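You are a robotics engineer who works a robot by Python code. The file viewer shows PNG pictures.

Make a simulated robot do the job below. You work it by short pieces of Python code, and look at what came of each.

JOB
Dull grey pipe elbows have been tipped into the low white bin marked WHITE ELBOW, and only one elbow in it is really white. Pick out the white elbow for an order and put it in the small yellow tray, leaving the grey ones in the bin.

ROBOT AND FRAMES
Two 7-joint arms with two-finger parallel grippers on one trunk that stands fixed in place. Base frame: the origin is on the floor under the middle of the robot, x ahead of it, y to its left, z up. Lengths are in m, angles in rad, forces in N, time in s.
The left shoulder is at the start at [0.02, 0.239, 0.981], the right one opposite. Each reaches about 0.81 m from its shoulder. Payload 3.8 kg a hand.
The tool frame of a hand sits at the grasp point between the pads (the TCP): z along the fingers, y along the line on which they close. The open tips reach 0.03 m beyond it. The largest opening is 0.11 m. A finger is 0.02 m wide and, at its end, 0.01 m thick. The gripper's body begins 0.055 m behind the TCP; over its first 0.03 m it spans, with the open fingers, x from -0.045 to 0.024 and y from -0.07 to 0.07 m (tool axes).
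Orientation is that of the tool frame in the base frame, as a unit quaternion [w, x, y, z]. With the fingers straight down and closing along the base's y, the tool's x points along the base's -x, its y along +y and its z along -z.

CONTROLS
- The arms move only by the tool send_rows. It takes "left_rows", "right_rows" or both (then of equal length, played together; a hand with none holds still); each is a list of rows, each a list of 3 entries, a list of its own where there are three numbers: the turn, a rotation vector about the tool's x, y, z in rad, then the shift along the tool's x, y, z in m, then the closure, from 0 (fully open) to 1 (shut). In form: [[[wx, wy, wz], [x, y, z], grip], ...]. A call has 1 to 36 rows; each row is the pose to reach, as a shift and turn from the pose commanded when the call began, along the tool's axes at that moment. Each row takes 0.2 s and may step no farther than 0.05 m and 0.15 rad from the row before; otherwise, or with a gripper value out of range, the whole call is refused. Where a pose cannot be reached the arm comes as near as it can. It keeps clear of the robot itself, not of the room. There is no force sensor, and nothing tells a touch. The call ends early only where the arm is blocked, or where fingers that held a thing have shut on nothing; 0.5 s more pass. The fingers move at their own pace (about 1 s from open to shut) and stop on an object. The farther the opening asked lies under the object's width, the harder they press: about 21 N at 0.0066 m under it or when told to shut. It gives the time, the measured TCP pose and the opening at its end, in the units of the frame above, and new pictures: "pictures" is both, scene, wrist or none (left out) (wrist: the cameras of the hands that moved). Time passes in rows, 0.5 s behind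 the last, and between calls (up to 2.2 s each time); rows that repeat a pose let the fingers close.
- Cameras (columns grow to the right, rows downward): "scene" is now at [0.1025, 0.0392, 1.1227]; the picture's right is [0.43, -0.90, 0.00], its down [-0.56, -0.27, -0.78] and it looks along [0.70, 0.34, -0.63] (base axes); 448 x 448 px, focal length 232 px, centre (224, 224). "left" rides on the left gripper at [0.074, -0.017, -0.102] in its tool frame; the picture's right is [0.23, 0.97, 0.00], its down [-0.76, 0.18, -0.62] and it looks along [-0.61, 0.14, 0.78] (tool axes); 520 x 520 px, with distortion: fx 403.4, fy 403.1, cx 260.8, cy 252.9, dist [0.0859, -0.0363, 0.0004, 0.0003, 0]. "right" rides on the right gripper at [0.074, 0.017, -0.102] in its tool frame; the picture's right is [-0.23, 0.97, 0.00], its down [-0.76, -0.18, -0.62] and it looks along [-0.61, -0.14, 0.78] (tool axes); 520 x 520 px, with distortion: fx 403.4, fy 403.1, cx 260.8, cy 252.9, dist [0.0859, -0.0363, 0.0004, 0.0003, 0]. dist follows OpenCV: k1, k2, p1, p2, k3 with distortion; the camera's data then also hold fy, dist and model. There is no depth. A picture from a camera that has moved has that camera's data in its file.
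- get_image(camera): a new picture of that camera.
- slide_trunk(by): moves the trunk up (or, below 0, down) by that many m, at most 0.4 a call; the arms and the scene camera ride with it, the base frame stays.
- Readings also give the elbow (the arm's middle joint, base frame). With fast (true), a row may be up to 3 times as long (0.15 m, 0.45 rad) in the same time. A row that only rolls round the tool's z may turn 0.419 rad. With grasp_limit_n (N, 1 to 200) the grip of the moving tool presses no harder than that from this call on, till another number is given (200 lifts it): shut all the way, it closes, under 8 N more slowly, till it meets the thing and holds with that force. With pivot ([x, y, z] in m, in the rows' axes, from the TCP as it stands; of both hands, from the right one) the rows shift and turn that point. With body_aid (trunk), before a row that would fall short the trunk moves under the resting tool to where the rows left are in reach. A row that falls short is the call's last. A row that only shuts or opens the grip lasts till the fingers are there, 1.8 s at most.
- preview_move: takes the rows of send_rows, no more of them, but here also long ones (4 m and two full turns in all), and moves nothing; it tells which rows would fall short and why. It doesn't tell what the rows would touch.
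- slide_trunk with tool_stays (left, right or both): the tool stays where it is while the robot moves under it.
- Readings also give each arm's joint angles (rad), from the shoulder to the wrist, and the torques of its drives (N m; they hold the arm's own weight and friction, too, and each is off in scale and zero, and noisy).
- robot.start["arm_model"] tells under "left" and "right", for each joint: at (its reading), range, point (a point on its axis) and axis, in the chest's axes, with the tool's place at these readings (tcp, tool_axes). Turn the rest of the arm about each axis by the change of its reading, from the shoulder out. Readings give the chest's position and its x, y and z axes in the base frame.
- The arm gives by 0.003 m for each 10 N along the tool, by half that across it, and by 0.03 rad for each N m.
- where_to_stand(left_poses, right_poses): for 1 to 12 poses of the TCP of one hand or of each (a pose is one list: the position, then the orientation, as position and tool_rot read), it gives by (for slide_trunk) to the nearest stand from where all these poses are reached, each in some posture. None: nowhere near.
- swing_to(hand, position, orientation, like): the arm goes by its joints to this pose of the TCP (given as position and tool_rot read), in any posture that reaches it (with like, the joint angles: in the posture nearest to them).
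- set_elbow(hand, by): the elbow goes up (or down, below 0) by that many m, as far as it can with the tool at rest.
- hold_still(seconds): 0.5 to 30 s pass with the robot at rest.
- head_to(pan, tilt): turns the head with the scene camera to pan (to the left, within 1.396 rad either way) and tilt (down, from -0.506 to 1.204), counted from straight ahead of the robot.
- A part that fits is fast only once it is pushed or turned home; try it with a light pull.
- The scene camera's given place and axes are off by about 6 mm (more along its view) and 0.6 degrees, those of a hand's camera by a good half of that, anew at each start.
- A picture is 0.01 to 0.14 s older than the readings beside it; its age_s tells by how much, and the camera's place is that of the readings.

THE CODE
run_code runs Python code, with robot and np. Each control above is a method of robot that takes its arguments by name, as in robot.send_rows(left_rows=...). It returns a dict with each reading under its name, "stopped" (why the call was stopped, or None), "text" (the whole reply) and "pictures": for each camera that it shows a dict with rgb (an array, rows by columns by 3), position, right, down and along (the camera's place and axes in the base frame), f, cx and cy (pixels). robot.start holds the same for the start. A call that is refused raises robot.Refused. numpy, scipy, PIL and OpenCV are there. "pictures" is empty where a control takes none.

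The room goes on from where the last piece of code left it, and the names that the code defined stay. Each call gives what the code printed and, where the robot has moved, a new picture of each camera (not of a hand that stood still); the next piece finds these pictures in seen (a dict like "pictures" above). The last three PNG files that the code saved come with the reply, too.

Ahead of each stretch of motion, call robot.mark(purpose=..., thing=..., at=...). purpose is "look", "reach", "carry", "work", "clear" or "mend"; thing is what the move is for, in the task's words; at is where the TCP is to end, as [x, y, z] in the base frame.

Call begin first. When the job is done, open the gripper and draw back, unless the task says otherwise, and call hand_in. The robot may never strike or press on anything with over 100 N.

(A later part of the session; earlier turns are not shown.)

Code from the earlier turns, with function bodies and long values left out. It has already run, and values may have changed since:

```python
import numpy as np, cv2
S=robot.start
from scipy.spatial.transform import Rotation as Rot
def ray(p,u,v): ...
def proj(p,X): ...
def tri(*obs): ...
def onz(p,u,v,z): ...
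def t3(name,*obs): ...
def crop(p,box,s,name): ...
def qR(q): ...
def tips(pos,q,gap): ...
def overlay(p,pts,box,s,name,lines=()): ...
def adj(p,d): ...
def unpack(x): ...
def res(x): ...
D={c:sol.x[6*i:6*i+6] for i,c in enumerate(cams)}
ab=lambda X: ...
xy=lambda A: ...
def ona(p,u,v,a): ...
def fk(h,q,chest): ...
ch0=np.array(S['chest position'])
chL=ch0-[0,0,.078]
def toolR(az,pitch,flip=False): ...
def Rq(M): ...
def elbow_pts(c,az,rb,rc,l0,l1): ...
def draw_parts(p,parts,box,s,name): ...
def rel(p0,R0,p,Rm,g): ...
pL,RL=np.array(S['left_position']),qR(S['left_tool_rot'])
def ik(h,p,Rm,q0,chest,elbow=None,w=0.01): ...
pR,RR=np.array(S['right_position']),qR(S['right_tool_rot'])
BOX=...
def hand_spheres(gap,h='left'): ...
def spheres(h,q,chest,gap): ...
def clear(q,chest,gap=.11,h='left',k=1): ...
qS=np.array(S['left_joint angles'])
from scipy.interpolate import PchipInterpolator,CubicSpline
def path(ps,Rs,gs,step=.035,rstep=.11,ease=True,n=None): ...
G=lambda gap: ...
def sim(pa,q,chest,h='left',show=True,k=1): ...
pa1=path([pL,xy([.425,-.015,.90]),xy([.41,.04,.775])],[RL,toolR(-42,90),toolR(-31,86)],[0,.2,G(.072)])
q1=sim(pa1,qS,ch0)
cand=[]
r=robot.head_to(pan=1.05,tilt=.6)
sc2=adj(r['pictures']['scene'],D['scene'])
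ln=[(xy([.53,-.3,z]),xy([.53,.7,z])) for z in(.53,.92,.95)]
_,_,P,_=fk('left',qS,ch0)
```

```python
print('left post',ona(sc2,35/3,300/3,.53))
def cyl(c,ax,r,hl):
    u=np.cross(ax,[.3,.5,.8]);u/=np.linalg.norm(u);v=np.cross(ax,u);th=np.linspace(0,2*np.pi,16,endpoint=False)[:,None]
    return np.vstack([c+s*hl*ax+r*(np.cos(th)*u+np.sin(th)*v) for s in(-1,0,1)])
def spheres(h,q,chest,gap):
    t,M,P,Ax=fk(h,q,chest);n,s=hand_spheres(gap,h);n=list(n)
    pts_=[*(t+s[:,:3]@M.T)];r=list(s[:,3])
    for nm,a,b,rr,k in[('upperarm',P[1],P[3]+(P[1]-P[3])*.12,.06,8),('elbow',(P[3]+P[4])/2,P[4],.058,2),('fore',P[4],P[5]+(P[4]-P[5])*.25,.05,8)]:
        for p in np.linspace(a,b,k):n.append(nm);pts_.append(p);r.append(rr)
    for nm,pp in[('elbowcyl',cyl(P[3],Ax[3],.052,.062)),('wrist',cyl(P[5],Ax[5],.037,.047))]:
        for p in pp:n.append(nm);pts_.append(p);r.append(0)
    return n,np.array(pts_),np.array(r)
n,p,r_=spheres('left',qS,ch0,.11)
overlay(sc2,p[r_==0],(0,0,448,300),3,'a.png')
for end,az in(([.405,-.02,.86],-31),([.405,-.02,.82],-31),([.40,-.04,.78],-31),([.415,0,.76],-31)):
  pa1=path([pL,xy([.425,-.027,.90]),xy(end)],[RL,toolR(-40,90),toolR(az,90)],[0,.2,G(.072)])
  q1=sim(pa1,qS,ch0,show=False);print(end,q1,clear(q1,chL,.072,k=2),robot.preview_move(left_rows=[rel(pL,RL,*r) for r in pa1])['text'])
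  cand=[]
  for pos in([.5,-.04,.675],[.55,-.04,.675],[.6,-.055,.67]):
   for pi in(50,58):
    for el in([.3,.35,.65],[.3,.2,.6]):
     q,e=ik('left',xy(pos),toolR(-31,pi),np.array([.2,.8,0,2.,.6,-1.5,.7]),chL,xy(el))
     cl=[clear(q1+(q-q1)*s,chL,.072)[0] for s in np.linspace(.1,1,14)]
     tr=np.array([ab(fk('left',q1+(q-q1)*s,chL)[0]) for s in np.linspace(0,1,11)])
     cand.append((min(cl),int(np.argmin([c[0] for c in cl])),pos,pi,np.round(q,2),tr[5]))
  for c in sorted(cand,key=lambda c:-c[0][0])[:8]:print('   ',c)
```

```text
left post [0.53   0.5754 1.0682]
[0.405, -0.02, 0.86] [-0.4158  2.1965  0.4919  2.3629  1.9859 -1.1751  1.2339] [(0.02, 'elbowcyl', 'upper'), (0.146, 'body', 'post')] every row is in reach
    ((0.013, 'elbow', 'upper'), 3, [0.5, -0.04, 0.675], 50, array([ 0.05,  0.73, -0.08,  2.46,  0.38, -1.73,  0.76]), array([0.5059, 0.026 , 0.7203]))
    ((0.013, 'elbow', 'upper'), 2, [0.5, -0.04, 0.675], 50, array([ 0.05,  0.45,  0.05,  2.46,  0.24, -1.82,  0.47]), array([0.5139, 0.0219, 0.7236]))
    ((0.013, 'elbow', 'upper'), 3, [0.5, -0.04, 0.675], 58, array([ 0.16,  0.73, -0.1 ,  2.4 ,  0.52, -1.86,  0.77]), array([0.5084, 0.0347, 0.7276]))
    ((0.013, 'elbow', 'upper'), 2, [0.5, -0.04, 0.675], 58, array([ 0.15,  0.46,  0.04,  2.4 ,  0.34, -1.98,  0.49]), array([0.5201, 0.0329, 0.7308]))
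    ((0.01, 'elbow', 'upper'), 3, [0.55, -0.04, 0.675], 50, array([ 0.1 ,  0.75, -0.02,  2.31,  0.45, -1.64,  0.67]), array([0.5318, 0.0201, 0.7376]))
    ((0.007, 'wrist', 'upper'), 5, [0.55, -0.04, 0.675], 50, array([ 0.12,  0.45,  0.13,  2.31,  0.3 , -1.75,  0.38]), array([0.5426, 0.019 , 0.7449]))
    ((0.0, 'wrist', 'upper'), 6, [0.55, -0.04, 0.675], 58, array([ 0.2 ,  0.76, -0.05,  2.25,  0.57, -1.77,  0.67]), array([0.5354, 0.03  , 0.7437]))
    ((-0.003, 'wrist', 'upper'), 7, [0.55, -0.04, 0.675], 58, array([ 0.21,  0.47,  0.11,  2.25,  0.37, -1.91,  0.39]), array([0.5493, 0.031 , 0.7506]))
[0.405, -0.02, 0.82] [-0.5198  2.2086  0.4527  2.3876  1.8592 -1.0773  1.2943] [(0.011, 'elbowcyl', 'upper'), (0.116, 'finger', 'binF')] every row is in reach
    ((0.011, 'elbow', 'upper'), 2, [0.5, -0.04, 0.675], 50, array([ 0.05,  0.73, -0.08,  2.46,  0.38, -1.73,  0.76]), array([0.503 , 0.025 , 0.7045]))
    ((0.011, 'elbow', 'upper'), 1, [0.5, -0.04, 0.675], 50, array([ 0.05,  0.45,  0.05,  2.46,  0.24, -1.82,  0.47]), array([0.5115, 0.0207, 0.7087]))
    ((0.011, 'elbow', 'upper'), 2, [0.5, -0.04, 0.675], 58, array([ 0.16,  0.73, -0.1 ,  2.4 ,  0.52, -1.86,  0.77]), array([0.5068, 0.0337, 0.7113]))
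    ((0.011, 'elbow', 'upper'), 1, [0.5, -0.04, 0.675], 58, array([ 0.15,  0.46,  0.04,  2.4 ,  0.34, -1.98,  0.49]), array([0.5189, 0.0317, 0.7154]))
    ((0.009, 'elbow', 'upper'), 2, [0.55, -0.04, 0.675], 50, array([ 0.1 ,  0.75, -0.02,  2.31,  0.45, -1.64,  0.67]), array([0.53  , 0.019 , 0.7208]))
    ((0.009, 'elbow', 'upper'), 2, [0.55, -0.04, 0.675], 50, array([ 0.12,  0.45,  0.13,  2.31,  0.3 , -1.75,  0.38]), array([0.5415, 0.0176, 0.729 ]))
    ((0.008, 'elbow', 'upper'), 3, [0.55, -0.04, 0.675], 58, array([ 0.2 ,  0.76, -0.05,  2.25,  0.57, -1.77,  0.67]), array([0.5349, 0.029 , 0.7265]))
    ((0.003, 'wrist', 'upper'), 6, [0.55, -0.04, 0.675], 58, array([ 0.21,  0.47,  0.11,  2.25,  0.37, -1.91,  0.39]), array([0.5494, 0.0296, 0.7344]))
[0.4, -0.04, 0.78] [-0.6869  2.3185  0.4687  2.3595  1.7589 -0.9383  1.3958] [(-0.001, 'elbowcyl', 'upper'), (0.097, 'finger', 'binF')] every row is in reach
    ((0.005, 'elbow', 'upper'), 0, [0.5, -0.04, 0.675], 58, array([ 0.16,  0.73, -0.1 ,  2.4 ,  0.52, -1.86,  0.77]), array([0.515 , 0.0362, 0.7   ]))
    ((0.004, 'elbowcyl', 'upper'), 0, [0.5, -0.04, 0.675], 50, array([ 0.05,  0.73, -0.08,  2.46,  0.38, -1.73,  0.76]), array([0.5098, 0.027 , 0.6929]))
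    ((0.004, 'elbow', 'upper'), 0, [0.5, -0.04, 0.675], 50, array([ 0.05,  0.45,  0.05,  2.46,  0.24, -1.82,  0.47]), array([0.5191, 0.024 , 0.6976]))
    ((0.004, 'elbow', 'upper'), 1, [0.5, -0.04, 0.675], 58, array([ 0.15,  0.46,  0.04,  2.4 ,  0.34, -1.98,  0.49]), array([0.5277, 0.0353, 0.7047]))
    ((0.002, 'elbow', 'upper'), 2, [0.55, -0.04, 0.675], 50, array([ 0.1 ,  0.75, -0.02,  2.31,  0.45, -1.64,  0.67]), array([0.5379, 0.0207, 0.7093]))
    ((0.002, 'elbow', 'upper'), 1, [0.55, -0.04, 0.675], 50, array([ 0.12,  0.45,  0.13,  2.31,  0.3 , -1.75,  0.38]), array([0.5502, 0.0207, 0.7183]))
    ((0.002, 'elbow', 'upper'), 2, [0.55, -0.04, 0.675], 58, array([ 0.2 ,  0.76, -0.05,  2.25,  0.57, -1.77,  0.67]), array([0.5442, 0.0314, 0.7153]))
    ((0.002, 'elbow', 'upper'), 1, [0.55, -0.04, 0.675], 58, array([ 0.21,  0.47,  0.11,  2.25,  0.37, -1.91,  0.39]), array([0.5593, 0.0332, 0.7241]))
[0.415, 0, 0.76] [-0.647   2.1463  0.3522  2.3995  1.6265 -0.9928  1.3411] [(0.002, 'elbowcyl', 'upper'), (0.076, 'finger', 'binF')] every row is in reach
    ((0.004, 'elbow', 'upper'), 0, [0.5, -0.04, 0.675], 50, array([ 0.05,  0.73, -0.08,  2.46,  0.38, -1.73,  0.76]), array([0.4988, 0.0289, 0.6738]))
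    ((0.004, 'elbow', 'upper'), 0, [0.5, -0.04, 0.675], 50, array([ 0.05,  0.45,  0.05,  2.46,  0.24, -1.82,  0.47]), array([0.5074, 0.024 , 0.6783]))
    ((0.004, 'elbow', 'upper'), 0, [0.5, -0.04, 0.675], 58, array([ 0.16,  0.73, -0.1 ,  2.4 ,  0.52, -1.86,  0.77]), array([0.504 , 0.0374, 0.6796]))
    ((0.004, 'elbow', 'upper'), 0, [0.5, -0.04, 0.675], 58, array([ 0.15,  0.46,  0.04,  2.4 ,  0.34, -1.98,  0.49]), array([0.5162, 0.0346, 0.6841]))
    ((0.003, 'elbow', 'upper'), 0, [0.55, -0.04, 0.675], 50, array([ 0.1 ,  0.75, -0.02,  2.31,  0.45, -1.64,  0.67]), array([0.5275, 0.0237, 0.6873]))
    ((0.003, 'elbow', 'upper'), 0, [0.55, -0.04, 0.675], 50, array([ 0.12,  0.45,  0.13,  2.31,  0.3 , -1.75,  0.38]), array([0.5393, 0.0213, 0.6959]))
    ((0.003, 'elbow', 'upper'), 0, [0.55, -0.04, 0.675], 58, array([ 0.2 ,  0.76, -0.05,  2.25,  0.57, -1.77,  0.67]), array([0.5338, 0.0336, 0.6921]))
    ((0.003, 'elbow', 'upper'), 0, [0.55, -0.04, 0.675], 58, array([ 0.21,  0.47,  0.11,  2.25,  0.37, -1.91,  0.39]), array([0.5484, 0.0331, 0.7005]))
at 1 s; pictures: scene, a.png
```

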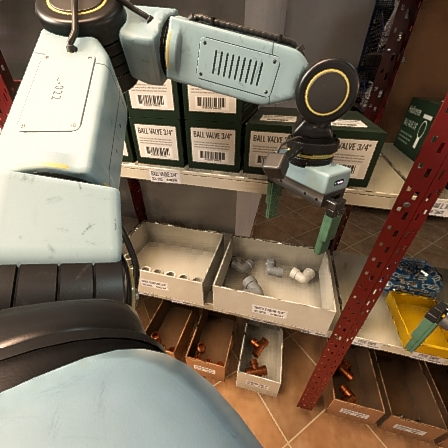

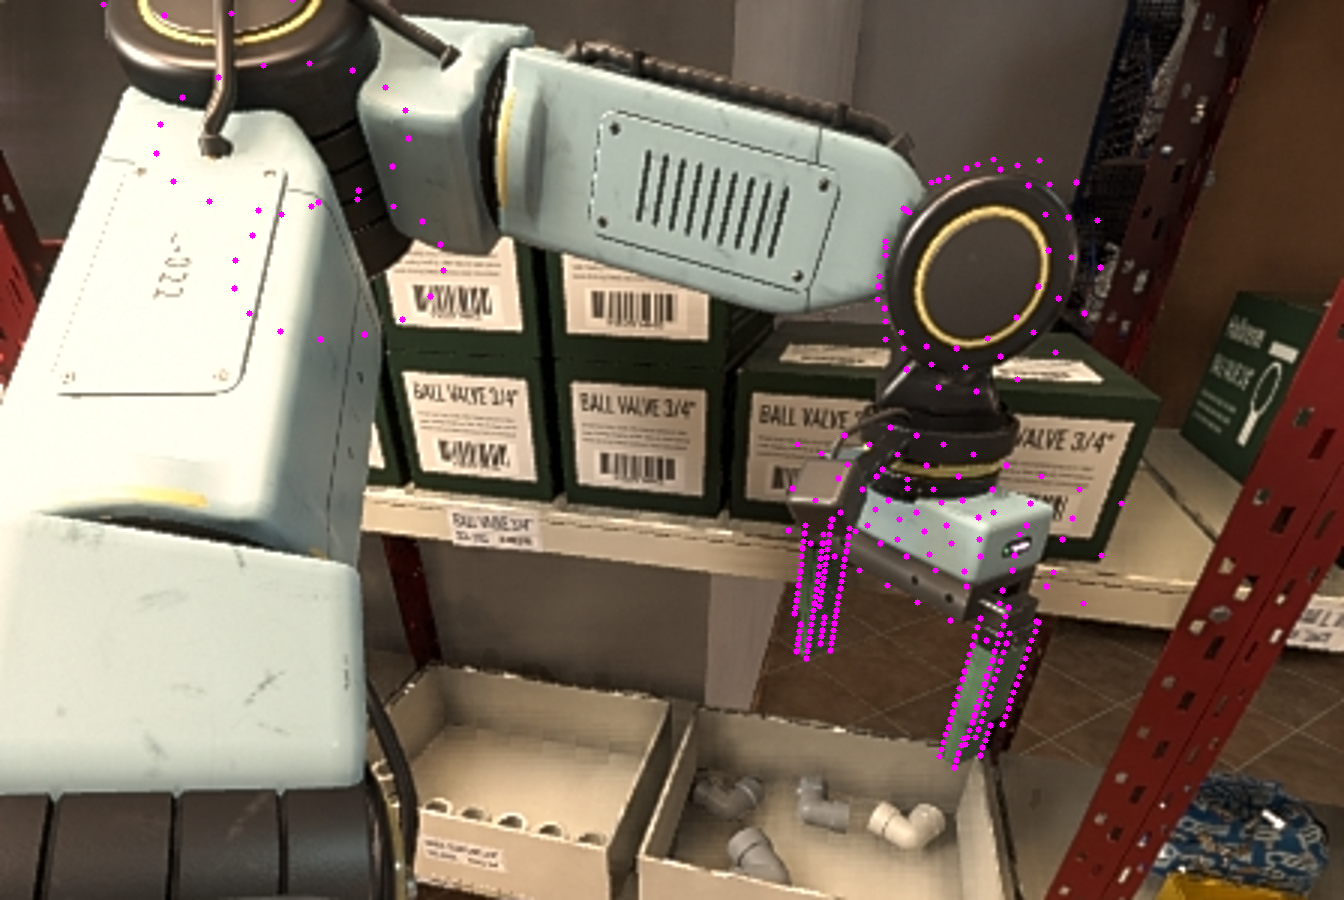

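```python
BOX['postL']=([.525,.57,0],[.565,.62,2])
for end,az,pi0 in(([.40,-.02,.90],-35,90),([.385,-.02,.89],-31,90),([.41,0.0,.89],-31,85),([.42,-.02,.89],-31,80),([.40,-.04,.89],-31,80)):
  pa1=path([pL,xy(end)],[RL,toolR(az,pi0)],[0,G(.072)])
  q1=sim(pa1,qS,ch0,show=False);print(end,q1,clear(q1,chL,.072,k=2),robot.preview_move(left_rows=[rel(pL,RL,*r) for r in pa1])['text'])
  cand=[]
  for pos in([.5,-.04,.675],[.53,-.04,.67],[.56,-.04,.67]):
   for pi in(50,):
    for el in([.3,.35,.65],[.3,.2,.6]):
     q,e=ik('left',xy(pos),toolR(-31,pi),np.array([.2,.8,0,2.,.6,-1.5,.7]),chL,xy(el))
     cl=[clear(q1+(q-q1)*s,chL,.072)[0] for s in np.linspace(.1,1,14)]
     tr=np.array([ab(fk('left',q1+(q-q1)*s,chL)[0]) for s in np.linspace(0,1,11)])
     cand.append((min(cl),[c[0] for c in cl],pos,pi,np.round(q,2),tr[5]))
  for c in sorted(cand,key=lambda c:-c[0][0])[:8]:print('   ',c)
```

```text
, 'upper'), [0.025, 0.015, 0.017, 0.015, 0.014, 0.016, 0.029, 0.037, 0.046, 0.039, 0.031, 0.026, 0.02, 0.016], [0.5, -0.04, 0.675], 50, array([ 0.05,  0.73, -0.08,  2.46,  0.38, -1.73,  0.76]), array([0.51  , 0.0288, 0.737 ]))
    ((0.011, 'body', 'upper'), [0.024, 0.011, 0.015, 0.014, 0.016, 0.023, 0.026, 0.032, 0.042, 0.039, 0.03, 0.026, 0.023, 0.016], [0.5, -0.04, 0.675], 50, array([ 0.05,  0.45,  0.05,  2.46,  0.24, -1.82,  0.47]), array([0.5177, 0.0254, 0.7393]))
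    ((0.01, 'body', 'upper'), [0.025, 0.01, 0.013, 0.012, 0.011, 0.012, 0.014, 0.018, 0.025, 0.035, 0.031, 0.022, 0.015, 0.011], [0.53, -0.04, 0.67], 50, array([ 0.06,  0.74, -0.04,  2.37,  0.41, -1.66,  0.71]), array([0.5252, 0.0245, 0.7459]))
    ((0.005, 'body', 'upper'), [0.023, 0.005, 0.009, 0.012, 0.012, 0.008, 0.008, 0.013, 0.021, 0.032, 0.034, 0.024, 0.016, 0.011], [0.53, -0.04, 0.67], 50, array([ 0.07,  0.45,  0.1 ,  2.37,  0.27, -1.76,  0.41]), array([0.5343, 0.0229, 0.7505]))
    ((-0.001, 'wrist', 'upper'), [0.023, 0.006, 0.006, 0.01, 0.007, 0.0, -0.001, -0.001, 0.003, 0.011, 0.024, 0.037, 0.03, 0.023], [0.56, -0.04, 0.67], 50, array([ 0.1 ,  0.75, -0.02,  2.27,  0.45, -1.61,  0.65]), array([0.5406, 0.0219, 0.757 ]))
    ((-0.007, 'wrist', 'upper'), [0.021, 0.001, 0.0, 0.008, 0.002, -0.004, -0.007, -0.004, -0.0, 0.01, 0.026, 0.041, 0.034, 0.023], [0.56, -0.04, 0.67], 50, array([ 0.12,  0.45,  0.14,  2.27,  0.3 , -1.72,  0.36]), array([0.5511, 0.0222, 0.7639]))
[0.385, -0.02, 0.89] [-0.3401  2.2195  0.5464  2.3849  2.0915 -1.2221  1.2525] [(0.03, 'elbowcyl', 'upper'), (0.16, 'wrist', 'post')] every row is in reach
    ((0.016, 'finger', 'binF'), [0.026, 0.025, 0.021, 0.018, 0.017, 0.019, 0.029, 0.043, 0.051, 0.043, 0.034, 0.027, 0.021, 0.016], [0.5, -0.04, 0.675], 50, array([ 0.05,  0.73, -0.08,  2.46,  0.38, -1.73,  0.76]), array([0.5028, 0.0233, 0.7386]))
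    ((0.016, 'finger', 'binF'), [0.025, 0.024, 0.019, 0.018, 0.018, 0.029, 0.034, 0.039, 0.047, 0.044, 0.035, 0.029, 0.023, 0.016], [0.5, -0.04, 0.675], 50, array([ 0.05,  0.45,  0.05,  2.46,  0.24, -1.82,  0.47]), array([0.511 , 0.0194, 0.7423]))
    ((0.011, 'finger', 'binF'), [0.026, 0.025, 0.019, 0.016, 0.014, 0.014, 0.021, 0.024, 0.029, 0.038, 0.034, 0.024, 0.016, 0.011], [0.53, -0.04, 0.67], 50, array([ 0.06,  0.74, -0.04,  2.37,  0.41, -1.66,  0.71]), array([0.518 , 0.0186, 0.7477]))
    ((0.011, 'finger', 'binF'), [0.025, 0.021, 0.014, 0.015, 0.015, 0.017, 0.017, 0.018, 0.024, 0.034, 0.038, 0.027, 0.018, 0.011], [0.53, -0.04, 0.67], 50, array([ 0.07,  0.45,  0.1 ,  2.37,  0.27, -1.76,  0.41]), array([0.5277, 0.0166, 0.7537]))
    ((0.005, 'wrist', 'upper'), [0.026, 0.021, 0.012, 0.014, 0.011, 0.009, 0.005, 0.005, 0.009, 0.015, 0.026, 0.039, 0.031, 0.023], [0.56, -0.04, 0.67], 50, array([ 0.1 ,  0.75, -0.02,  2.27,  0.45, -1.61,  0.65]), array([0.5335, 0.0157, 0.7589]))
    ((-0.001, 'wrist', 'upper'), [0.025, 0.016, 0.006, 0.011, 0.011, 0.005, 0.001, -0.001, 0.006, 0.012, 0.026, 0.041, 0.035, 0.023], [0.56, -0.04, 0.67], 50, array([ 0.12,  0.45,  0.14,  2.27,  0.3 , -1.72,  0.36]), array([0.5447, 0.0156, 0.7673]))
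[0.41, 0.0, 0.89] [-0.247   2.0862  0.4704  2.4155  1.9575 -1.2905  1.2364] [(0.031, 'elbowcyl', 'upper'), (0.16, 'body', 'post')] every row is in reach
    ((0.016, 'finger', 'binF'), [0.029, 0.025, 0.022, 0.02, 0.019, 0.025, 0.04, 0.048, 0.051, 0.042, 0.035, 0.027, 0.021, 0.016], [0.5, -0.04, 0.675], 50, array([ 0.05,  0.73, -0.08,  2.46,  0.38, -1.73,  0.76]), array([0.504 , 0.0205, 0.7357]))
    ((0.016, 'finger', 'binF'), [0.029, 0.022, 0.021, 0.02, 0.024, 0.036, 0.039, 0.044, 0.051, 0.045, 0.037, 0.031, 0.024, 0.016], [0.5, -0.04, 0.675], 50, array([ 0.05,  0.45,  0.05,  2.46,  0.24, -1.82,  0.47]), array([0.5115, 0.0158, 0.7394]))
    ((0.011, 'finger', 'binF'), [0.029, 0.02, 0.02, 0.017, 0.016, 0.02, 0.026, 0.029, 0.034, 0.042, 0.035, 0.025, 0.017, 0.011], [0.53, -0.04, 0.67], 50, array([ 0.06,  0.74, -0.04,  2.37,  0.41, -1.66,  0.71]), array([0.5193, 0.0167, 0.7439]))
    ((0.011, 'finger', 'binF'), [0.028, 0.016, 0.018, 0.017, 0.02, 0.021, 0.021, 0.024, 0.03, 0.038, 0.039, 0.028, 0.019, 0.011], [0.53, -0.04, 0.67], 50, array([ 0.07,  0.45,  0.1 ,  2.37,  0.27, -1.76,  0.41]), array([0.5282, 0.0136, 0.7499]))
    ((0.009, 'wrist', 'upper'), [0.028, 0.015, 0.016, 0.015, 0.013, 0.012, 0.009, 0.011, 0.013, 0.019, 0.029, 0.038, 0.031, 0.023], [0.56, -0.04, 0.67], 50, array([ 0.1 ,  0.75, -0.02,  2.27,  0.45, -1.61,  0.65]), array([0.5348, 0.0144, 0.7542]))
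    ((0.004, 'wrist', 'upper'), [0.026, 0.01, 0.01, 0.015, 0.015, 0.008, 0.004, 0.004, 0.01, 0.017, 0.029, 0.043, 0.035, 0.023], [0.56, -0.04, 0.67], 50, array([ 0.12,  0.45,  0.14,  2.27,  0.3 , -1.72,  0.36]), array([0.5452, 0.0132, 0.7625]))
[0.42, -0.02, 0.89] [-0.2909  2.1437  0.4962  2.4068  1.8806 -1.2153  1.2879] [(0.03, 'elbowcyl', 'upper'), (0.144, 'body', 'post')] every row is in reach
    ((0.016, 'finger', 'binF'), [0.027, 0.02, 0.02, 0.019, 0.019, 0.022, 0.036, 0.047, 0.054, 0.044, 0.036, 0.03, 0.022, 0.016], [0.5, -0.04, 0.675], 50, array([ 0.05,  0.73, -0.08,  2.46,  0.38, -1.73,  0.76]), array([0.5137, 0.0182, 0.741 ]))
    ((0.015, 'body', 'upper'), [0.027, 0.015, 0.017, 0.019, 0.021, 0.033, 0.037, 0.042, 0.05, 0.046, 0.037, 0.03, 0.025, 0.016], [0.5, -0.04, 0.675], 50, array([ 0.05,  0.45,  0.05,  2.46,  0.24, -1.82,  0.47]), array([0.5216, 0.0149, 0.7452]))
    ((0.011, 'finger', 'binF'), [0.027, 0.015, 0.014, 0.017, 0.015, 0.017, 0.023, 0.027, 0.033, 0.041, 0.037, 0.027, 0.018, 0.011], [0.53, -0.04, 0.67], 50, array([ 0.06,  0.74, -0.04,  2.37,  0.41, -1.66,  0.71]), array([0.529 , 0.0146, 0.7496]))
    ((0.01, 'body', 'upper'), [0.025, 0.01, 0.01, 0.017, 0.018, 0.018, 0.019, 0.022, 0.028, 0.037, 0.042, 0.03, 0.019, 0.011], [0.53, -0.04, 0.67], 50, array([ 0.07,  0.45,  0.1 ,  2.37,  0.27, -1.76,  0.41]), array([0.5384, 0.0131, 0.7561]))
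    ((0.006, 'wrist', 'upper'), [0.025, 0.009, 0.009, 0.015, 0.013, 0.009, 0.006, 0.008, 0.013, 0.018, 0.029, 0.04, 0.033, 0.023], [0.56, -0.04, 0.67], 50, array([ 0.1 ,  0.75, -0.02,  2.27,  0.45, -1.61,  0.65]), array([0.5446, 0.0126, 0.7603]))
    ((0.001, 'wrist', 'upper'), [0.023, 0.005, 0.002, 0.008, 0.009, 0.006, 0.003, 0.001, 0.009, 0.016, 0.028, 0.042, 0.037, 0.023], [0.56, -0.04, 0.67], 50, array([ 0.12,  0.45,  0.14,  2.27,  0.3 , -1.72,  0.36]), array([0.5555, 0.0131, 0.7692]))
[0.4, -0.04, 0.89] [-0.3449  2.2561  0.5583  2.4153  1.9185 -1.1398  1.3658] [(0.032, 'elbowcyl', 'upper'), (0.15, 'body', 'post')] every row is in reach
    ((0.016, 'finger', 'binF'), [0.027, 0.026, 0.019, 0.021, 0.019, 0.02, 0.028, 0.044, 0.052, 0.049, 0.038, 0.031, 0.024, 0.016], [0.5, -0.04, 0.675], 50, array([ 0.05,  0.73, -0.08,  2.46,  0.38, -1.73,  0.76]), array([0.5144, 0.0153, 0.7504]))
    ((0.012, 'body', 'upper'), [0.025, 0.024, 0.012, 0.016, 0.02, 0.028, 0.035, 0.04, 0.047, 0.052, 0.04, 0.031, 0.027, 0.016], [0.5, -0.04, 0.675], 50, array([ 0.05,  0.45,  0.05,  2.46,  0.24, -1.82,  0.47]), array([0.5232, 0.0131, 0.7554]))
    ((0.011, 'body', 'upper'), [0.027, 0.025, 0.011, 0.014, 0.016, 0.016, 0.022, 0.026, 0.031, 0.039, 0.042, 0.029, 0.019, 0.011], [0.53, -0.04, 0.67], 50, array([ 0.06,  0.74, -0.04,  2.37,  0.41, -1.66,  0.71]), array([0.5296, 0.0112, 0.7598]))
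    ((0.004, 'body', 'upper'), [0.026, 0.021, 0.004, 0.008, 0.017, 0.021, 0.018, 0.02, 0.026, 0.035, 0.047, 0.033, 0.02, 0.011], [0.53, -0.04, 0.67], 50, array([ 0.07,  0.45,  0.1 ,  2.37,  0.27, -1.76,  0.41]), array([0.5398, 0.011 , 0.7673]))
    ((0.004, 'body', 'upper'), [0.027, 0.021, 0.004, 0.005, 0.014, 0.012, 0.006, 0.007, 0.008, 0.016, 0.026, 0.038, 0.035, 0.023], [0.56, -0.04, 0.67], 50, array([ 0.1 ,  0.75, -0.02,  2.27,  0.45, -1.61,  0.65]), array([0.5451, 0.0089, 0.7714]))
    ((-0.003, 'body', 'upper'), [0.026, 0.017, -0.001, -0.003, 0.005, 0.004, 0.002, 0.003, 0.003, 0.012, 0.025, 0.04, 0.039, 0.023], [0.56, -0.04, 0.67], 50, array([ 0.12,  0.45,  0.14,  2.27,  0.3 , -1.72,  0.36]), array([0.5567, 0.0109, 0.7814]))
at 1 s; pictures: scene
```

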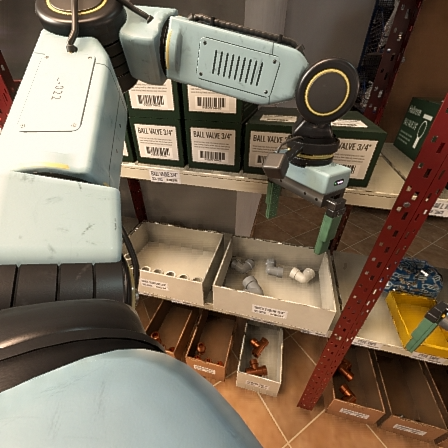

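```python
GAP=.072
e1=xy([.405,-.005,.89]);R1=toolR(-31,85)
paL=path([pL,e1],[RL,R1],[0,G(GAP)],n=7)
eR=np.array([.41,-.14,.82])
paR=path([pR,eR],[RR,RR],[0,0],n=7)
lr=[rel(pL,RL,*r) for r in paL];rr=[rel(pR,RR,*r) for r in paR]
pv=robot.preview_move(left_rows=lr,right_rows=rr)['text'];print(pv)
assert 'short' not in pv
robot.mark(purpose='reach',thing='white elbow',at=list(map(float,e1)))
r=robot.send_rows(left_rows=lr,right_rows=rr,pictures='both');print(r['text']);P1=r['pictures']
q1=np.array(r['left_joint angles']);ch=np.array(r['chest position'])
cl=[clear(q1,ch-[0,0,z],GAP)[0] for z in(0,.04,.078)];print(cl)
if r['stopped'] is None and min(cl)[0]>.012:
    by=r['trunk travel left (down, up)'][0]+.001
    robot.mark(purpose='reach',thing='white elbow',at=list(map(float,e1+[0,0,by])))
    r=robot.slide_trunk(by=by);print(r['text'])
```

```text
every row is in reach
time_s: 3.5
left_position: [0.2908, 0.2836, 0.8904]
left_tool_rot: [0.044, -0.12, 0.992, 0.004]
left_finger_gap: 0.0713
left_joint angles: [-0.258, 2.124, 0.48, 2.421, 1.972, -1.257, 1.25]
left_joint torques: [7.33, 6.84, 4.44, -2.86, -0.06, -0.08, 0.04]
left_elbow: [0.0934, 0.5067, 1.1496]
right_position: [0.4101, -0.1392, 0.8216]
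right_tool_rot: [0.0, -0.001, 1.0, 0.001]
right_finger_gap: 0.1102
right_joint angles: [1.485, 0.651, -1.374, 1.925, -1.585, 1.73, -1.874]
right_joint torques: [15.11, 0.4, 7.39, 0.37, 0.15, 0.22, 0.18]
right_elbow: [0.2943, -0.4133, 0.9627]
left joints allow a turn about the tool's z of: [4.363, -1.92]
right joints allow a turn about the tool's z of: [4.887, -1.047]
trunk travel left (down, up): [-0.078, 0.492]
chest position: [-0.0002, -0.0011, 0.9812]
chest axes: [[1.0, 0.0, 0.0001], [0.0, 1.0, -0.0001], [-0.0001, 0.0001, 1.0]]
head pan, tilt: [1.051, 0.6]
[(0.032, 'elbowcyl', 'upper'), (0.032, 'elbowcyl', 'upper'), (0.032, 'elbowcyl', 'upper')]
time_s: 5.0
left_position: [0.2913, 0.2833, 0.8141]
left_tool_rot: [0.044, -0.12, 0.992, 0.005]
left_finger_gap: 0.0713
left_joint angles: [-0.258, 2.124, 0.483, 2.417, 1.976, -1.258, 1.248]
left_joint torques: [6.47, 6.74, 4.15, -2.56, -0.17, 0.06, 0.14]
left_elbow: [0.0918, 0.5086, 1.0747]
right_position: [0.4107, -0.1389, 0.7447]
right_tool_rot: [0.0, -0.001, 1.0, 0.001]
right_finger_gap: 0.1102
right_joint angles: [1.491, 0.651, -1.379, 1.925, -1.581, 1.728, -1.874]
right_joint torques: [14.47, 0.68, 7.04, 0.41, 0.0, 0.1, 0.08]
right_elbow: [0.2912, -0.4112, 0.8852]
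trunk travel left (down, up): [-0.001, 0.569]
chest position: [0.0005, 0.0, 0.9039]
chest axes: [[1.0, 0.0, 0.0], [0.0, 1.0, 0.0], [0.0, 0.0, 1.0]]
head pan, tilt: [1.051, 0.6]
at 5 s; pictures: scene, right, left
```

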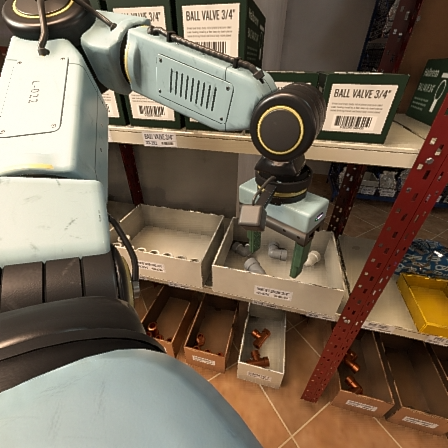

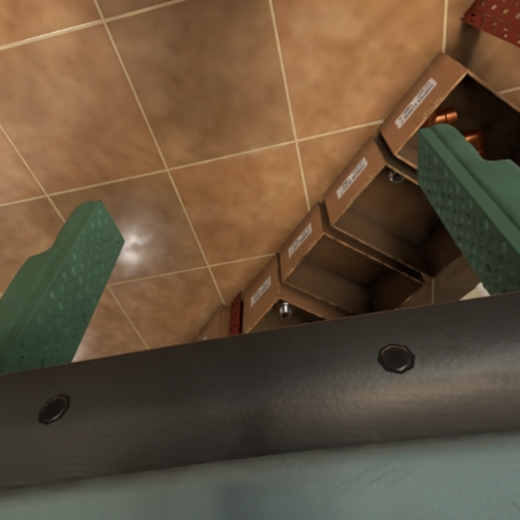

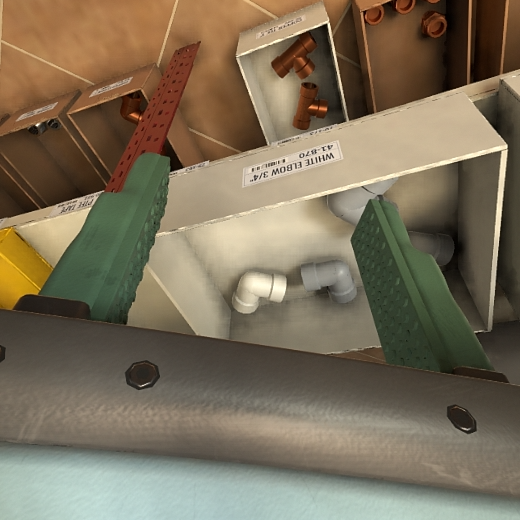

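```python
P2=dict(seen);L2=adj(P2['left'],D['left']);L1=adj(P1['left'],D['left'])
q1=np.array(r['left_joint angles']);chL=np.array(r['chest position'])
ec=np.array([.6895,-.1212,.552]);eaz=-31
E=elbow_pts(ec,np.radians(eaz),.0155,.018,.028,.0435)
def boxlines(lo,hi):
    import itertools
    c=np.array(list(itertools.product(*zip(lo,hi))));return [(xy(c[i]),xy(c[j])) for i in range(8) for j in range(i) if (c[i]!=c[j]).sum()==1]
draw_parts(L2,E,(200,240,320,350),10,'a.png')
overlay(L2,[],(0,0,520,400),3,'b.png',boxlines([.521,-.18,.53],[.762,.139,.629])+boxlines([.527,-.49,.53],[.693,-.371,.57]))
cand=[]
for pos in([.48,-.05,.68],[.5,-.05,.685],[.49,-.03,.685],[.47,-.03,.675],[.51,-.02,.685]):
   for pi in(50,55,60):
    for el in([.3,.35,.65],[.3,.2,.6]):
     q,e=ik('left',xy(pos),toolR(-31,pi),np.array([.2,.8,0,2.,.6,-1.5,.7]),chL,xy(el))
     if q[3]>2.47:continue
     cl=[clear(q1+(q-q1)*s,chL,.072)[0] for s in np.linspace(.1,1,14)]
     cand.append((min(cl),[c[0] for c in cl],pos,pi,np.round(q,2)))
for c in sorted(cand,key=lambda c:-c[0][0])[:14]:print('   ',c)
```

```text
((0.019, 'body', 'upper'), [0.028, 0.02, 0.019, 0.019, 0.021, 0.033, 0.036, 0.041, 0.048, 0.05, 0.042, 0.036, 0.032, 0.026], [0.5, -0.05, 0.685], 50, array([ 0.1 ,  0.44,  0.01,  2.46,  0.23, -1.86,  0.49]))
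    ((0.018, 'elbow', 'upper'), [0.029, 0.024, 0.021, 0.019, 0.018, 0.02, 0.032, 0.04, 0.046, 0.042, 0.033, 0.026, 0.021, 0.022], [0.48, -0.05, 0.68], 60, array([ 0.23,  0.71, -0.18,  2.43,  0.53, -1.95,  0.83]))
    ((0.018, 'elbow', 'upper'), [0.029, 0.022, 0.019, 0.019, 0.018, 0.024, 0.034, 0.038, 0.044, 0.043, 0.033, 0.026, 0.021, 0.022], [0.48, -0.05, 0.68], 60, array([ 0.2 ,  0.59, -0.11,  2.43,  0.45, -2.01,  0.71]))
    ((0.018, 'elbow', 'upper'), [0.028, 0.024, 0.022, 0.019, 0.018, 0.021, 0.035, 0.045, 0.052, 0.049, 0.041, 0.035, 0.029, 0.026], [0.5, -0.05, 0.685], 50, array([ 0.12,  0.72, -0.13,  2.46,  0.38, -1.78,  0.78]))
    ((0.018, 'elbow', 'upper'), [0.029, 0.025, 0.02, 0.02, 0.018, 0.019, 0.029, 0.038, 0.043, 0.049, 0.043, 0.035, 0.028, 0.024], [0.49, -0.03, 0.685], 60, array([ 0.16,  0.74, -0.07,  2.44,  0.58, -1.93,  0.79]))
    ((0.018, 'elbow', 'upper'), [0.028, 0.024, 0.019, 0.019, 0.018, 0.019, 0.029, 0.036, 0.04, 0.045, 0.049, 0.041, 0.035, 0.027], [0.51, -0.02, 0.685], 55, array([ 0.07,  0.75,  0.02,  2.44,  0.53, -1.81,  0.72]))
    ((0.017, 'elbow', 'upper'), [0.029, 0.022, 0.019, 0.019, 0.017, 0.019, 0.03, 0.037, 0.042, 0.049, 0.043, 0.035, 0.029, 0.025], [0.5, -0.05, 0.685], 55, array([ 0.19,  0.72, -0.13,  2.42,  0.47, -1.85,  0.78]))
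    ((0.017, 'body', 'upper'), [0.028, 0.022, 0.017, 0.019, 0.019, 0.024, 0.033, 0.036, 0.04, 0.046, 0.044, 0.036, 0.029, 0.024], [0.49, -0.03, 0.685], 60, array([ 0.16,  0.6 ,  0.  ,  2.44,  0.49, -2.01,  0.65]))
    ((0.016, 'body', 'upper'), [0.029, 0.021, 0.016, 0.018, 0.016, 0.017, 0.025, 0.028, 0.032, 0.037, 0.043, 0.035, 0.028, 0.024], [0.5, -0.05, 0.685], 60, array([ 0.25,  0.72, -0.15,  2.38,  0.56, -1.93,  0.79]))
    ((0.016, 'body', 'upper'), [0.028, 0.023, 0.016, 0.019, 0.017, 0.017, 0.025, 0.028, 0.03, 0.034, 0.04, 0.042, 0.034, 0.026], [0.51, -0.02, 0.685], 60, array([ 0.13,  0.76,  0.  ,  2.4 ,  0.61, -1.89,  0.73]))
    ((0.014, 'body', 'upper'), [0.028, 0.018, 0.014, 0.018, 0.019, 0.028, 0.028, 0.032, 0.038, 0.045, 0.042, 0.036, 0.031, 0.025], [0.5, -0.05, 0.685], 55, array([ 0.17,  0.45,  0.01,  2.42,  0.3 , -1.96,  0.5 ]))
    ((0.013, 'body', 'upper'), [0.029, 0.018, 0.013, 0.017, 0.016, 0.022, 0.023, 0.025, 0.029, 0.035, 0.042, 0.036, 0.029, 0.024], [0.5, -0.05, 0.685], 60, array([ 0.23,  0.56, -0.06,  2.38,  0.45, -2.01,  0.63]))
    ((0.012, 'body', 'upper'), [0.027, 0.019, 0.012, 0.018, 0.02, 0.03, 0.029, 0.03, 0.034, 0.04, 0.048, 0.041, 0.034, 0.027], [0.51, -0.02, 0.685], 55, array([ 0.1 ,  0.45,  0.15,  2.44,  0.35, -1.95,  0.42]))
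    ((0.01, 'body', 'upper'), [0.028, 0.019, 0.01, 0.016, 0.017, 0.024, 0.023, 0.024, 0.026, 0.031, 0.037, 0.041, 0.034, 0.026], [0.51, -0.02, 0.685], 60, array([ 0.15,  0.54,  0.1 ,  2.4 ,  0.46, -2.01,  0.52]))
at 5 s; pictures: a.png, b.png
```

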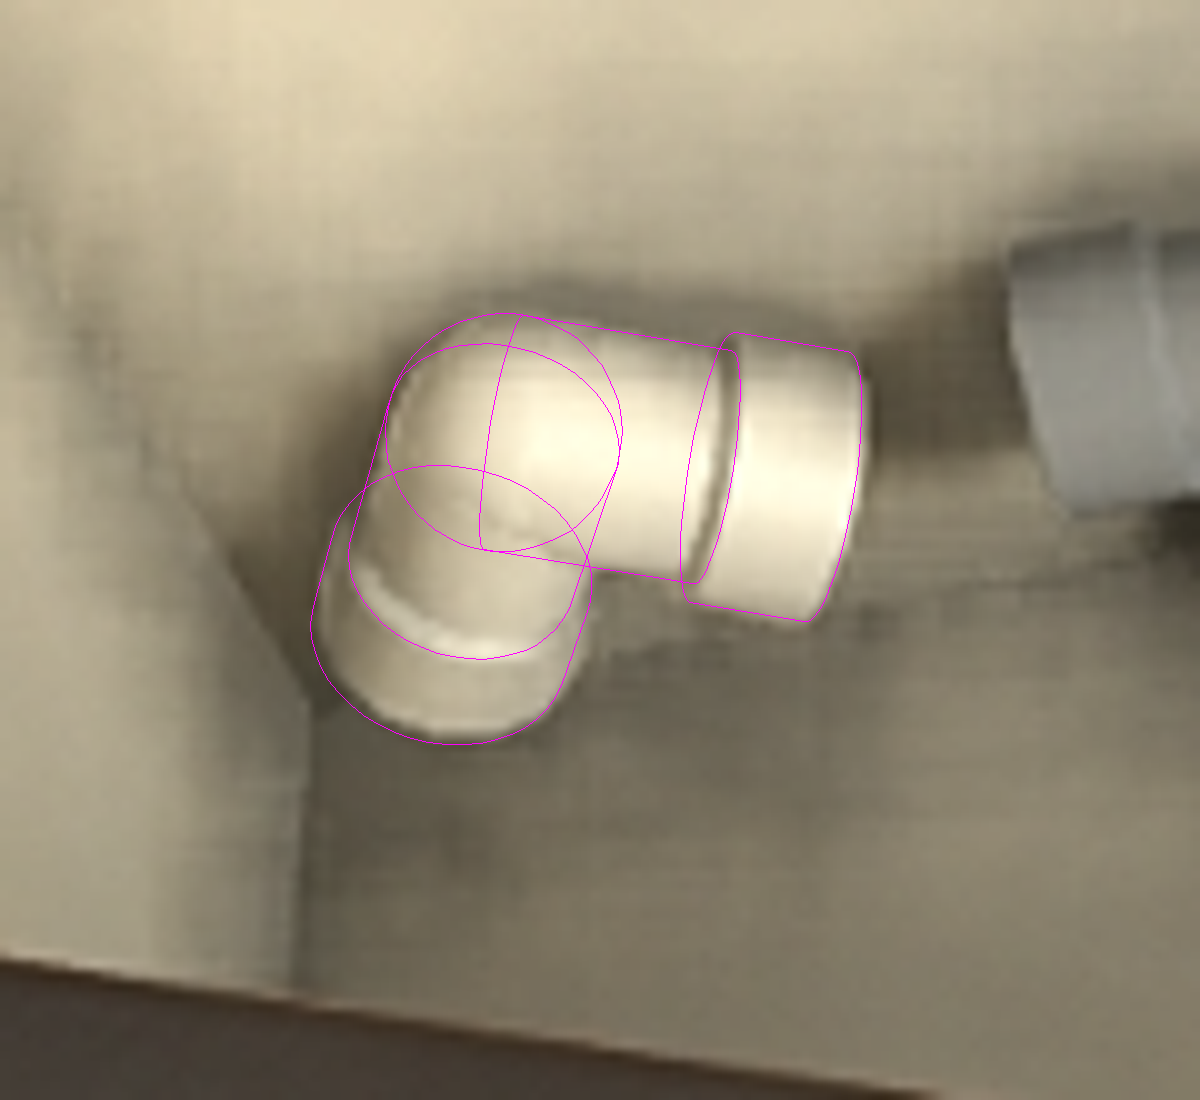

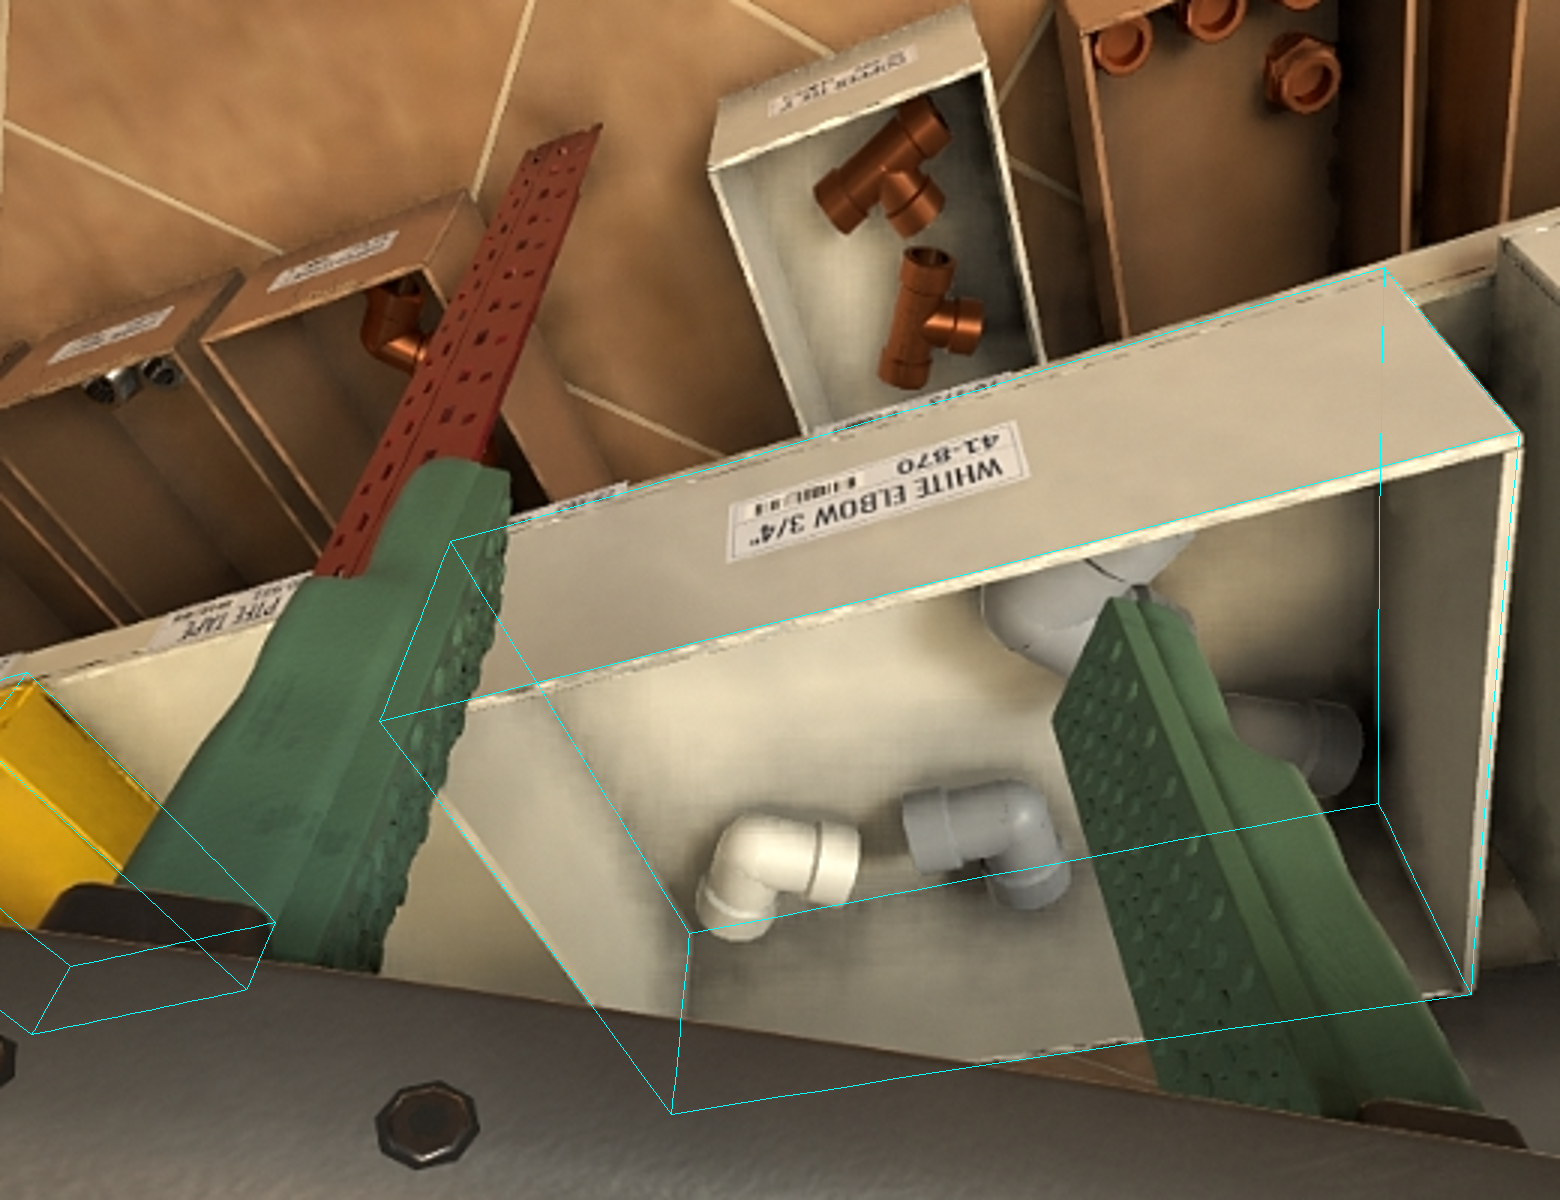

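```python
ec=np.array([.6898,-.1206,.552])
def grasp_pose(ec,eaz,pitch=50,d=.009,s=.016,off=.0135):
    Rm=toolR(eaz,pitch);return xy(ec)+Rm@np.array([-d,off,s-.03]),Rm
pg,Rg=grasp_pose(ec,eaz);print(ab(pg))
pE=xy([.505,-.05,.685]);RE=toolR(-31,50)
qE,e=ik('left',pE,RE,np.array([.11,.55,-.05,2.45,.29,-1.83,.6]),chL);print(qE,[clear(q1+(qE-q1)*s,chL,.072)[0][0] for s in np.linspace(.05,1,20)])
pa=path([pE,xy([.60,-.07,.672]),xy([.665,-.092,.625]),pg],[RE]*4,[G(GAP)]*4)
qg=sim(pa,qE,chL,k=2)
print('carry')
pT=xy([.585,-.428,.572]);RT=toolR(-42,45)
pa=path([pg,xy([.675,-.095,.63]),xy([.60,-.085,.68]),xy([.50,-.12,.685]),xy([.44,-.22,.665]),xy([.46,-.34,.645]),xy([.56,-.41,.62]),pT],[Rg,Rg,Rg,toolR(-35,50),toolR(-42,50),toolR(-42,48),RT,RT],[G(.059)]*8)
qt=sim(pa,qg,chL,k=2)
```

```text
[ 0.6949 -0.1079  0.5685]
[ 0.1104  0.5539 -0.0308  2.4418  0.3018 -1.8254  0.5975] [0.029, 0.028, 0.023, 0.018, 0.02, 0.019, 0.018, 0.02, 0.028, 0.034, 0.037, 0.04, 0.045, 0.051, 0.046, 0.041, 0.036, 0.033, 0.031, 0.027]
[ 0.5167 -0.0519  0.6848] [ 0.13  0.56 -0.02  2.4   0.32 -1.81  0.58] 0.0 elb [0.35 0.23 0.64] [(0.028, 'finger', 'binF'), (0.067, 'finger', 'biggrey')]
[ 0.542  -0.0565  0.6829] [ 0.16  0.57 -0.01  2.32  0.34 -1.76  0.55] 0.0 elb [0.36 0.23 0.64] [(0.024, 'finger', 'binF'), (0.067, 'finger', 'biggrey')]
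[ 0.5712 -0.0626  0.6784] [ 0.21  0.58 -0.    2.21  0.36 -1.7   0.51] 0.0 elb [0.37 0.22 0.65] [(0.038, 'finger', 'binF'), (0.054, 'wrist', 'upper')]
[ 0.5984 -0.0695  0.6724] [ 0.25  0.58 -0.01  2.1   0.37 -1.64  0.47] 0.0 elb [0.38 0.21 0.65] [(0.051, 'elbow', 'binF'), (0.051, 'elbow', 'binL')]
[ 0.6245 -0.0772  0.661 ] [ 0.29  0.58 -0.03  1.99  0.37 -1.56  0.44] 0.0 elb [0.38 0.2  0.65] [(0.04, 'elbow', 'binF'), (0.04, 'elbow', 'binL')]
[ 0.6488 -0.0853  0.6422] [ 0.33  0.57 -0.05  1.86  0.36 -1.47  0.4 ] 0.0 elb [0.39 0.19 0.66] [(0.021, 'cam', 'binF'), (0.029, 'elbow', 'binL')]
[ 0.6681 -0.0935  0.6211] [ 0.35  0.55 -0.07  1.75  0.35 -1.38  0.37] 0.0 elb [0.39 0.19 0.66] [(0.006, 'cam', 'binF'), (0.021, 'elbow', 'binL')]
[ 0.6833 -0.1009  0.5968] [ 0.38  0.53 -0.09  1.63  0.33 -1.29  0.35] 0.0 elb [0.39 0.18 0.65] [(0.009, 'cam', 'binF'), (0.015, 'elbow', 'binL')]
[ 0.6922 -0.106   0.5765] [ 0.39  0.51 -0.1   1.55  0.32 -1.22  0.33] 0.0 elb [0.39 0.17 0.65] [(0.002, 'fore', 'binF'), (0.013, 'elbow', 'binL')]
[ 0.6949 -0.1079  0.5685] [ 0.39  0.5  -0.11  1.52  0.31 -1.2   0.33] 0.0 elb [0.39 0.17 0.65] [(-0.003, 'fore', 'binF'), (0.009, 'finger', 'shelf')]
carry
[ 0.6929 -0.1062  0.5801] [ 0.39  0.51 -0.1   1.55  0.32 -1.23  0.33] 0.0 elb [0.39 0.17 0.65] [(0.003, 'fore', 'binF'), (0.013, 'elbow', 'binL')]
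[ 0.6864 -0.1017  0.6044] [ 0.39  0.53 -0.09  1.63  0.34 -1.31  0.34] 0.0 elb [0.39 0.17 0.66] [(0.01, 'elbow', 'binF'), (0.015, 'elbow', 'binL')]
[ 0.6756 -0.0953  0.629 ] [ 0.39  0.55 -0.07  1.72  0.36 -1.39  0.36] 0.0 elb [0.39 0.18 0.66] [(0.017, 'cam', 'binF'), (0.021, 'elbow', 'binL')]
[ 0.6573 -0.0891  0.6504] [ 0.37  0.57 -0.05  1.83  0.37 -1.48  0.39] 0.0 elb [0.39 0.19 0.66] [(0.027, 'elbow', 'binF'), (0.029, 'elbow', 'binL')]
[ 0.6304 -0.0851  0.6692] [ 0.34  0.57 -0.04  1.96  0.37 -1.58  0.43] 0.0 elb [0.39 0.19 0.66] [(0.039, 'elbow', 'binF'), (0.039, 'elbow', 'binL')]
[ 0.6028 -0.0848  0.6796] [ 0.32  0.56 -0.05  2.07  0.35 -1.65  0.47] 0.0 elb [0.38 0.19 0.65] [(0.044, 'wrist', 'upper'), (0.046, 'body', 'post')]
[ 0.5755 -0.0884  0.6821] [ 0.29  0.54 -0.07  2.15  0.32 -1.71  0.51] 0.0 elb [0.38 0.19 0.65] [(0.042, 'body', 'post'), (0.046, 'finger', 'binF')]
[ 0.5447 -0.0958  0.6838] [ 0.28  0.52 -0.12  2.23  0.29 -1.76  0.55] 0.0 elb [0.37 0.19 0.64] [(0.026, 'finger', 'binF'), (0.04, 'body', 'post')]
[ 0.5159 -0.1081  0.6848] [ 0.28  0.49 -0.18  2.29  0.25 -1.81  0.57] 0.0 elb [0.36 0.18 0.64] [(0.028, 'finger', 'binF'), (0.035, 'finger', 'post')]
[ 0.4941 -0.1262  0.6848] [ 0.31  0.45 -0.25  2.31  0.21 -1.84  0.59] 0.0 elb [0.36 0.17 0.63] [(0.025, 'finger', 'binF'), (0.036, 'finger', 'post')]
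[ 0.4756 -0.1499  0.6814] [ 0.34  0.4  -0.33  2.29  0.16 -1.84  0.6 ] 0.0 elb [0.35 0.15 0.63] [(0.025, 'finger', 'binF'), (0.046, 'finger', 'post')]
[ 0.4593 -0.1766  0.6755] [ 0.37  0.35 -0.41  2.25  0.12 -1.83  0.6 ] 0.0 elb [0.35 0.13 0.63] [(0.031, 'finger', 'binF'), (0.032, 'finger', 'post')]
[ 0.4464 -0.2032  0.6689] [ 0.4   0.3  -0.47  2.19  0.09 -1.8   0.61] 0.0 elb [0.34 0.11 0.63] [(0.032, 'finger', 'post'), (0.037, 'finger', 'binF')]
[ 0.438  -0.2274  0.6635] [ 0.43  0.25 -0.52  2.12  0.05 -1.78  0.62] 0.0 elb [0.34 0.09 0.63] [(0.041, 'finger', 'post'), (0.053, 'finger', 'binF')]
[ 0.435  -0.2568  0.6588] [ 0.47  0.2  -0.56  2.02  0.02 -1.74  0.64] 0.0 elb [0.34 0.07 0.63] [(0.043, 'finger', 'post'), (0.073, 'finger', 'binF')]
[ 0.4378 -0.2895  0.6542] [ 0.53  0.15 -0.59  1.9  -0.01 -1.68  0.65] 0.0 elb [0.33 0.05 0.64] [(0.042, 'body', 'post'), (0.092, 'finger', 'binF')]
[ 0.4468 -0.32    0.6494] [ 0.58  0.1  -0.61  1.76 -0.03 -1.61  0.65] 0.0 elb [0.33 0.03 0.65] [(0.035, 'body', 'post'), (0.093, 'finger', 'trayF')]
[ 0.4626 -0.3425  0.6443] [ 0.63  0.08 -0.6   1.64 -0.02 -1.53  0.65] 0.0 elb [0.34 0.01 0.66] [(0.036, 'body', 'post'), (0.071, 'finger', 'trayF')]
[ 0.4855 -0.3611  0.6396] [ 0.68  0.06 -0.59  1.51 -0.01 -1.44  0.64] 0.0 elb [ 0.34 -0.    0.67] [(0.034, 'body', 'post'), (0.048, 'finger', 'trayF')]
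[ 0.512  -0.3791  0.635 ] [ 0.74  0.05 -0.58  1.36 -0.   -1.34  0.62] 0.0 elb [ 0.35 -0.01  0.68] [(0.029, 'body', 'post'), (0.037, 'finger', 'trayL')]
[ 0.5379 -0.3955  0.6291] [ 0.81  0.03 -0.57  1.2   0.01 -1.23  0.6 ] 0.0 elb [ 0.36 -0.03  0.7 ] [(0.027, 'body', 'post'), (0.031, 'finger', 'trayF')]
[ 0.5588 -0.4092  0.6207] [ 0.87  0.01 -0.56  1.04  0.02 -1.12  0.59] 0.0 elb [ 0.36 -0.04  0.71] [(0.024, 'finger', 'trayF'), (0.027, 'finger', 'trayL')]
[ 0.5736 -0.4197  0.6019] [ 0.92 -0.02 -0.56  0.85  0.03 -1.    0.58] 0.0 elb [ 0.36 -0.05  0.73] [(0.021, 'finger', 'trayF'), (0.023, 'finger', 'trayL')]
[ 0.5822 -0.426   0.5805] [ 0.97 -0.06 -0.56  0.67  0.02 -0.88  0.59] 0.0 elb [ 0.36 -0.07  0.74] [(0.012, 'finger', 'trayF'), (0.012, 'finger', 'trayL')]
[ 0.585 -0.428  0.572] [ 0.99 -0.07 -0.56  0.59  0.02 -0.82  0.59] 0.0 elb [ 0.35 -0.07  0.75] [(0.009, 'finger', 'trayF'), (0.009, 'finger', 'trayL')]
at 5 s; pictures: none, as the robot has not moved
```

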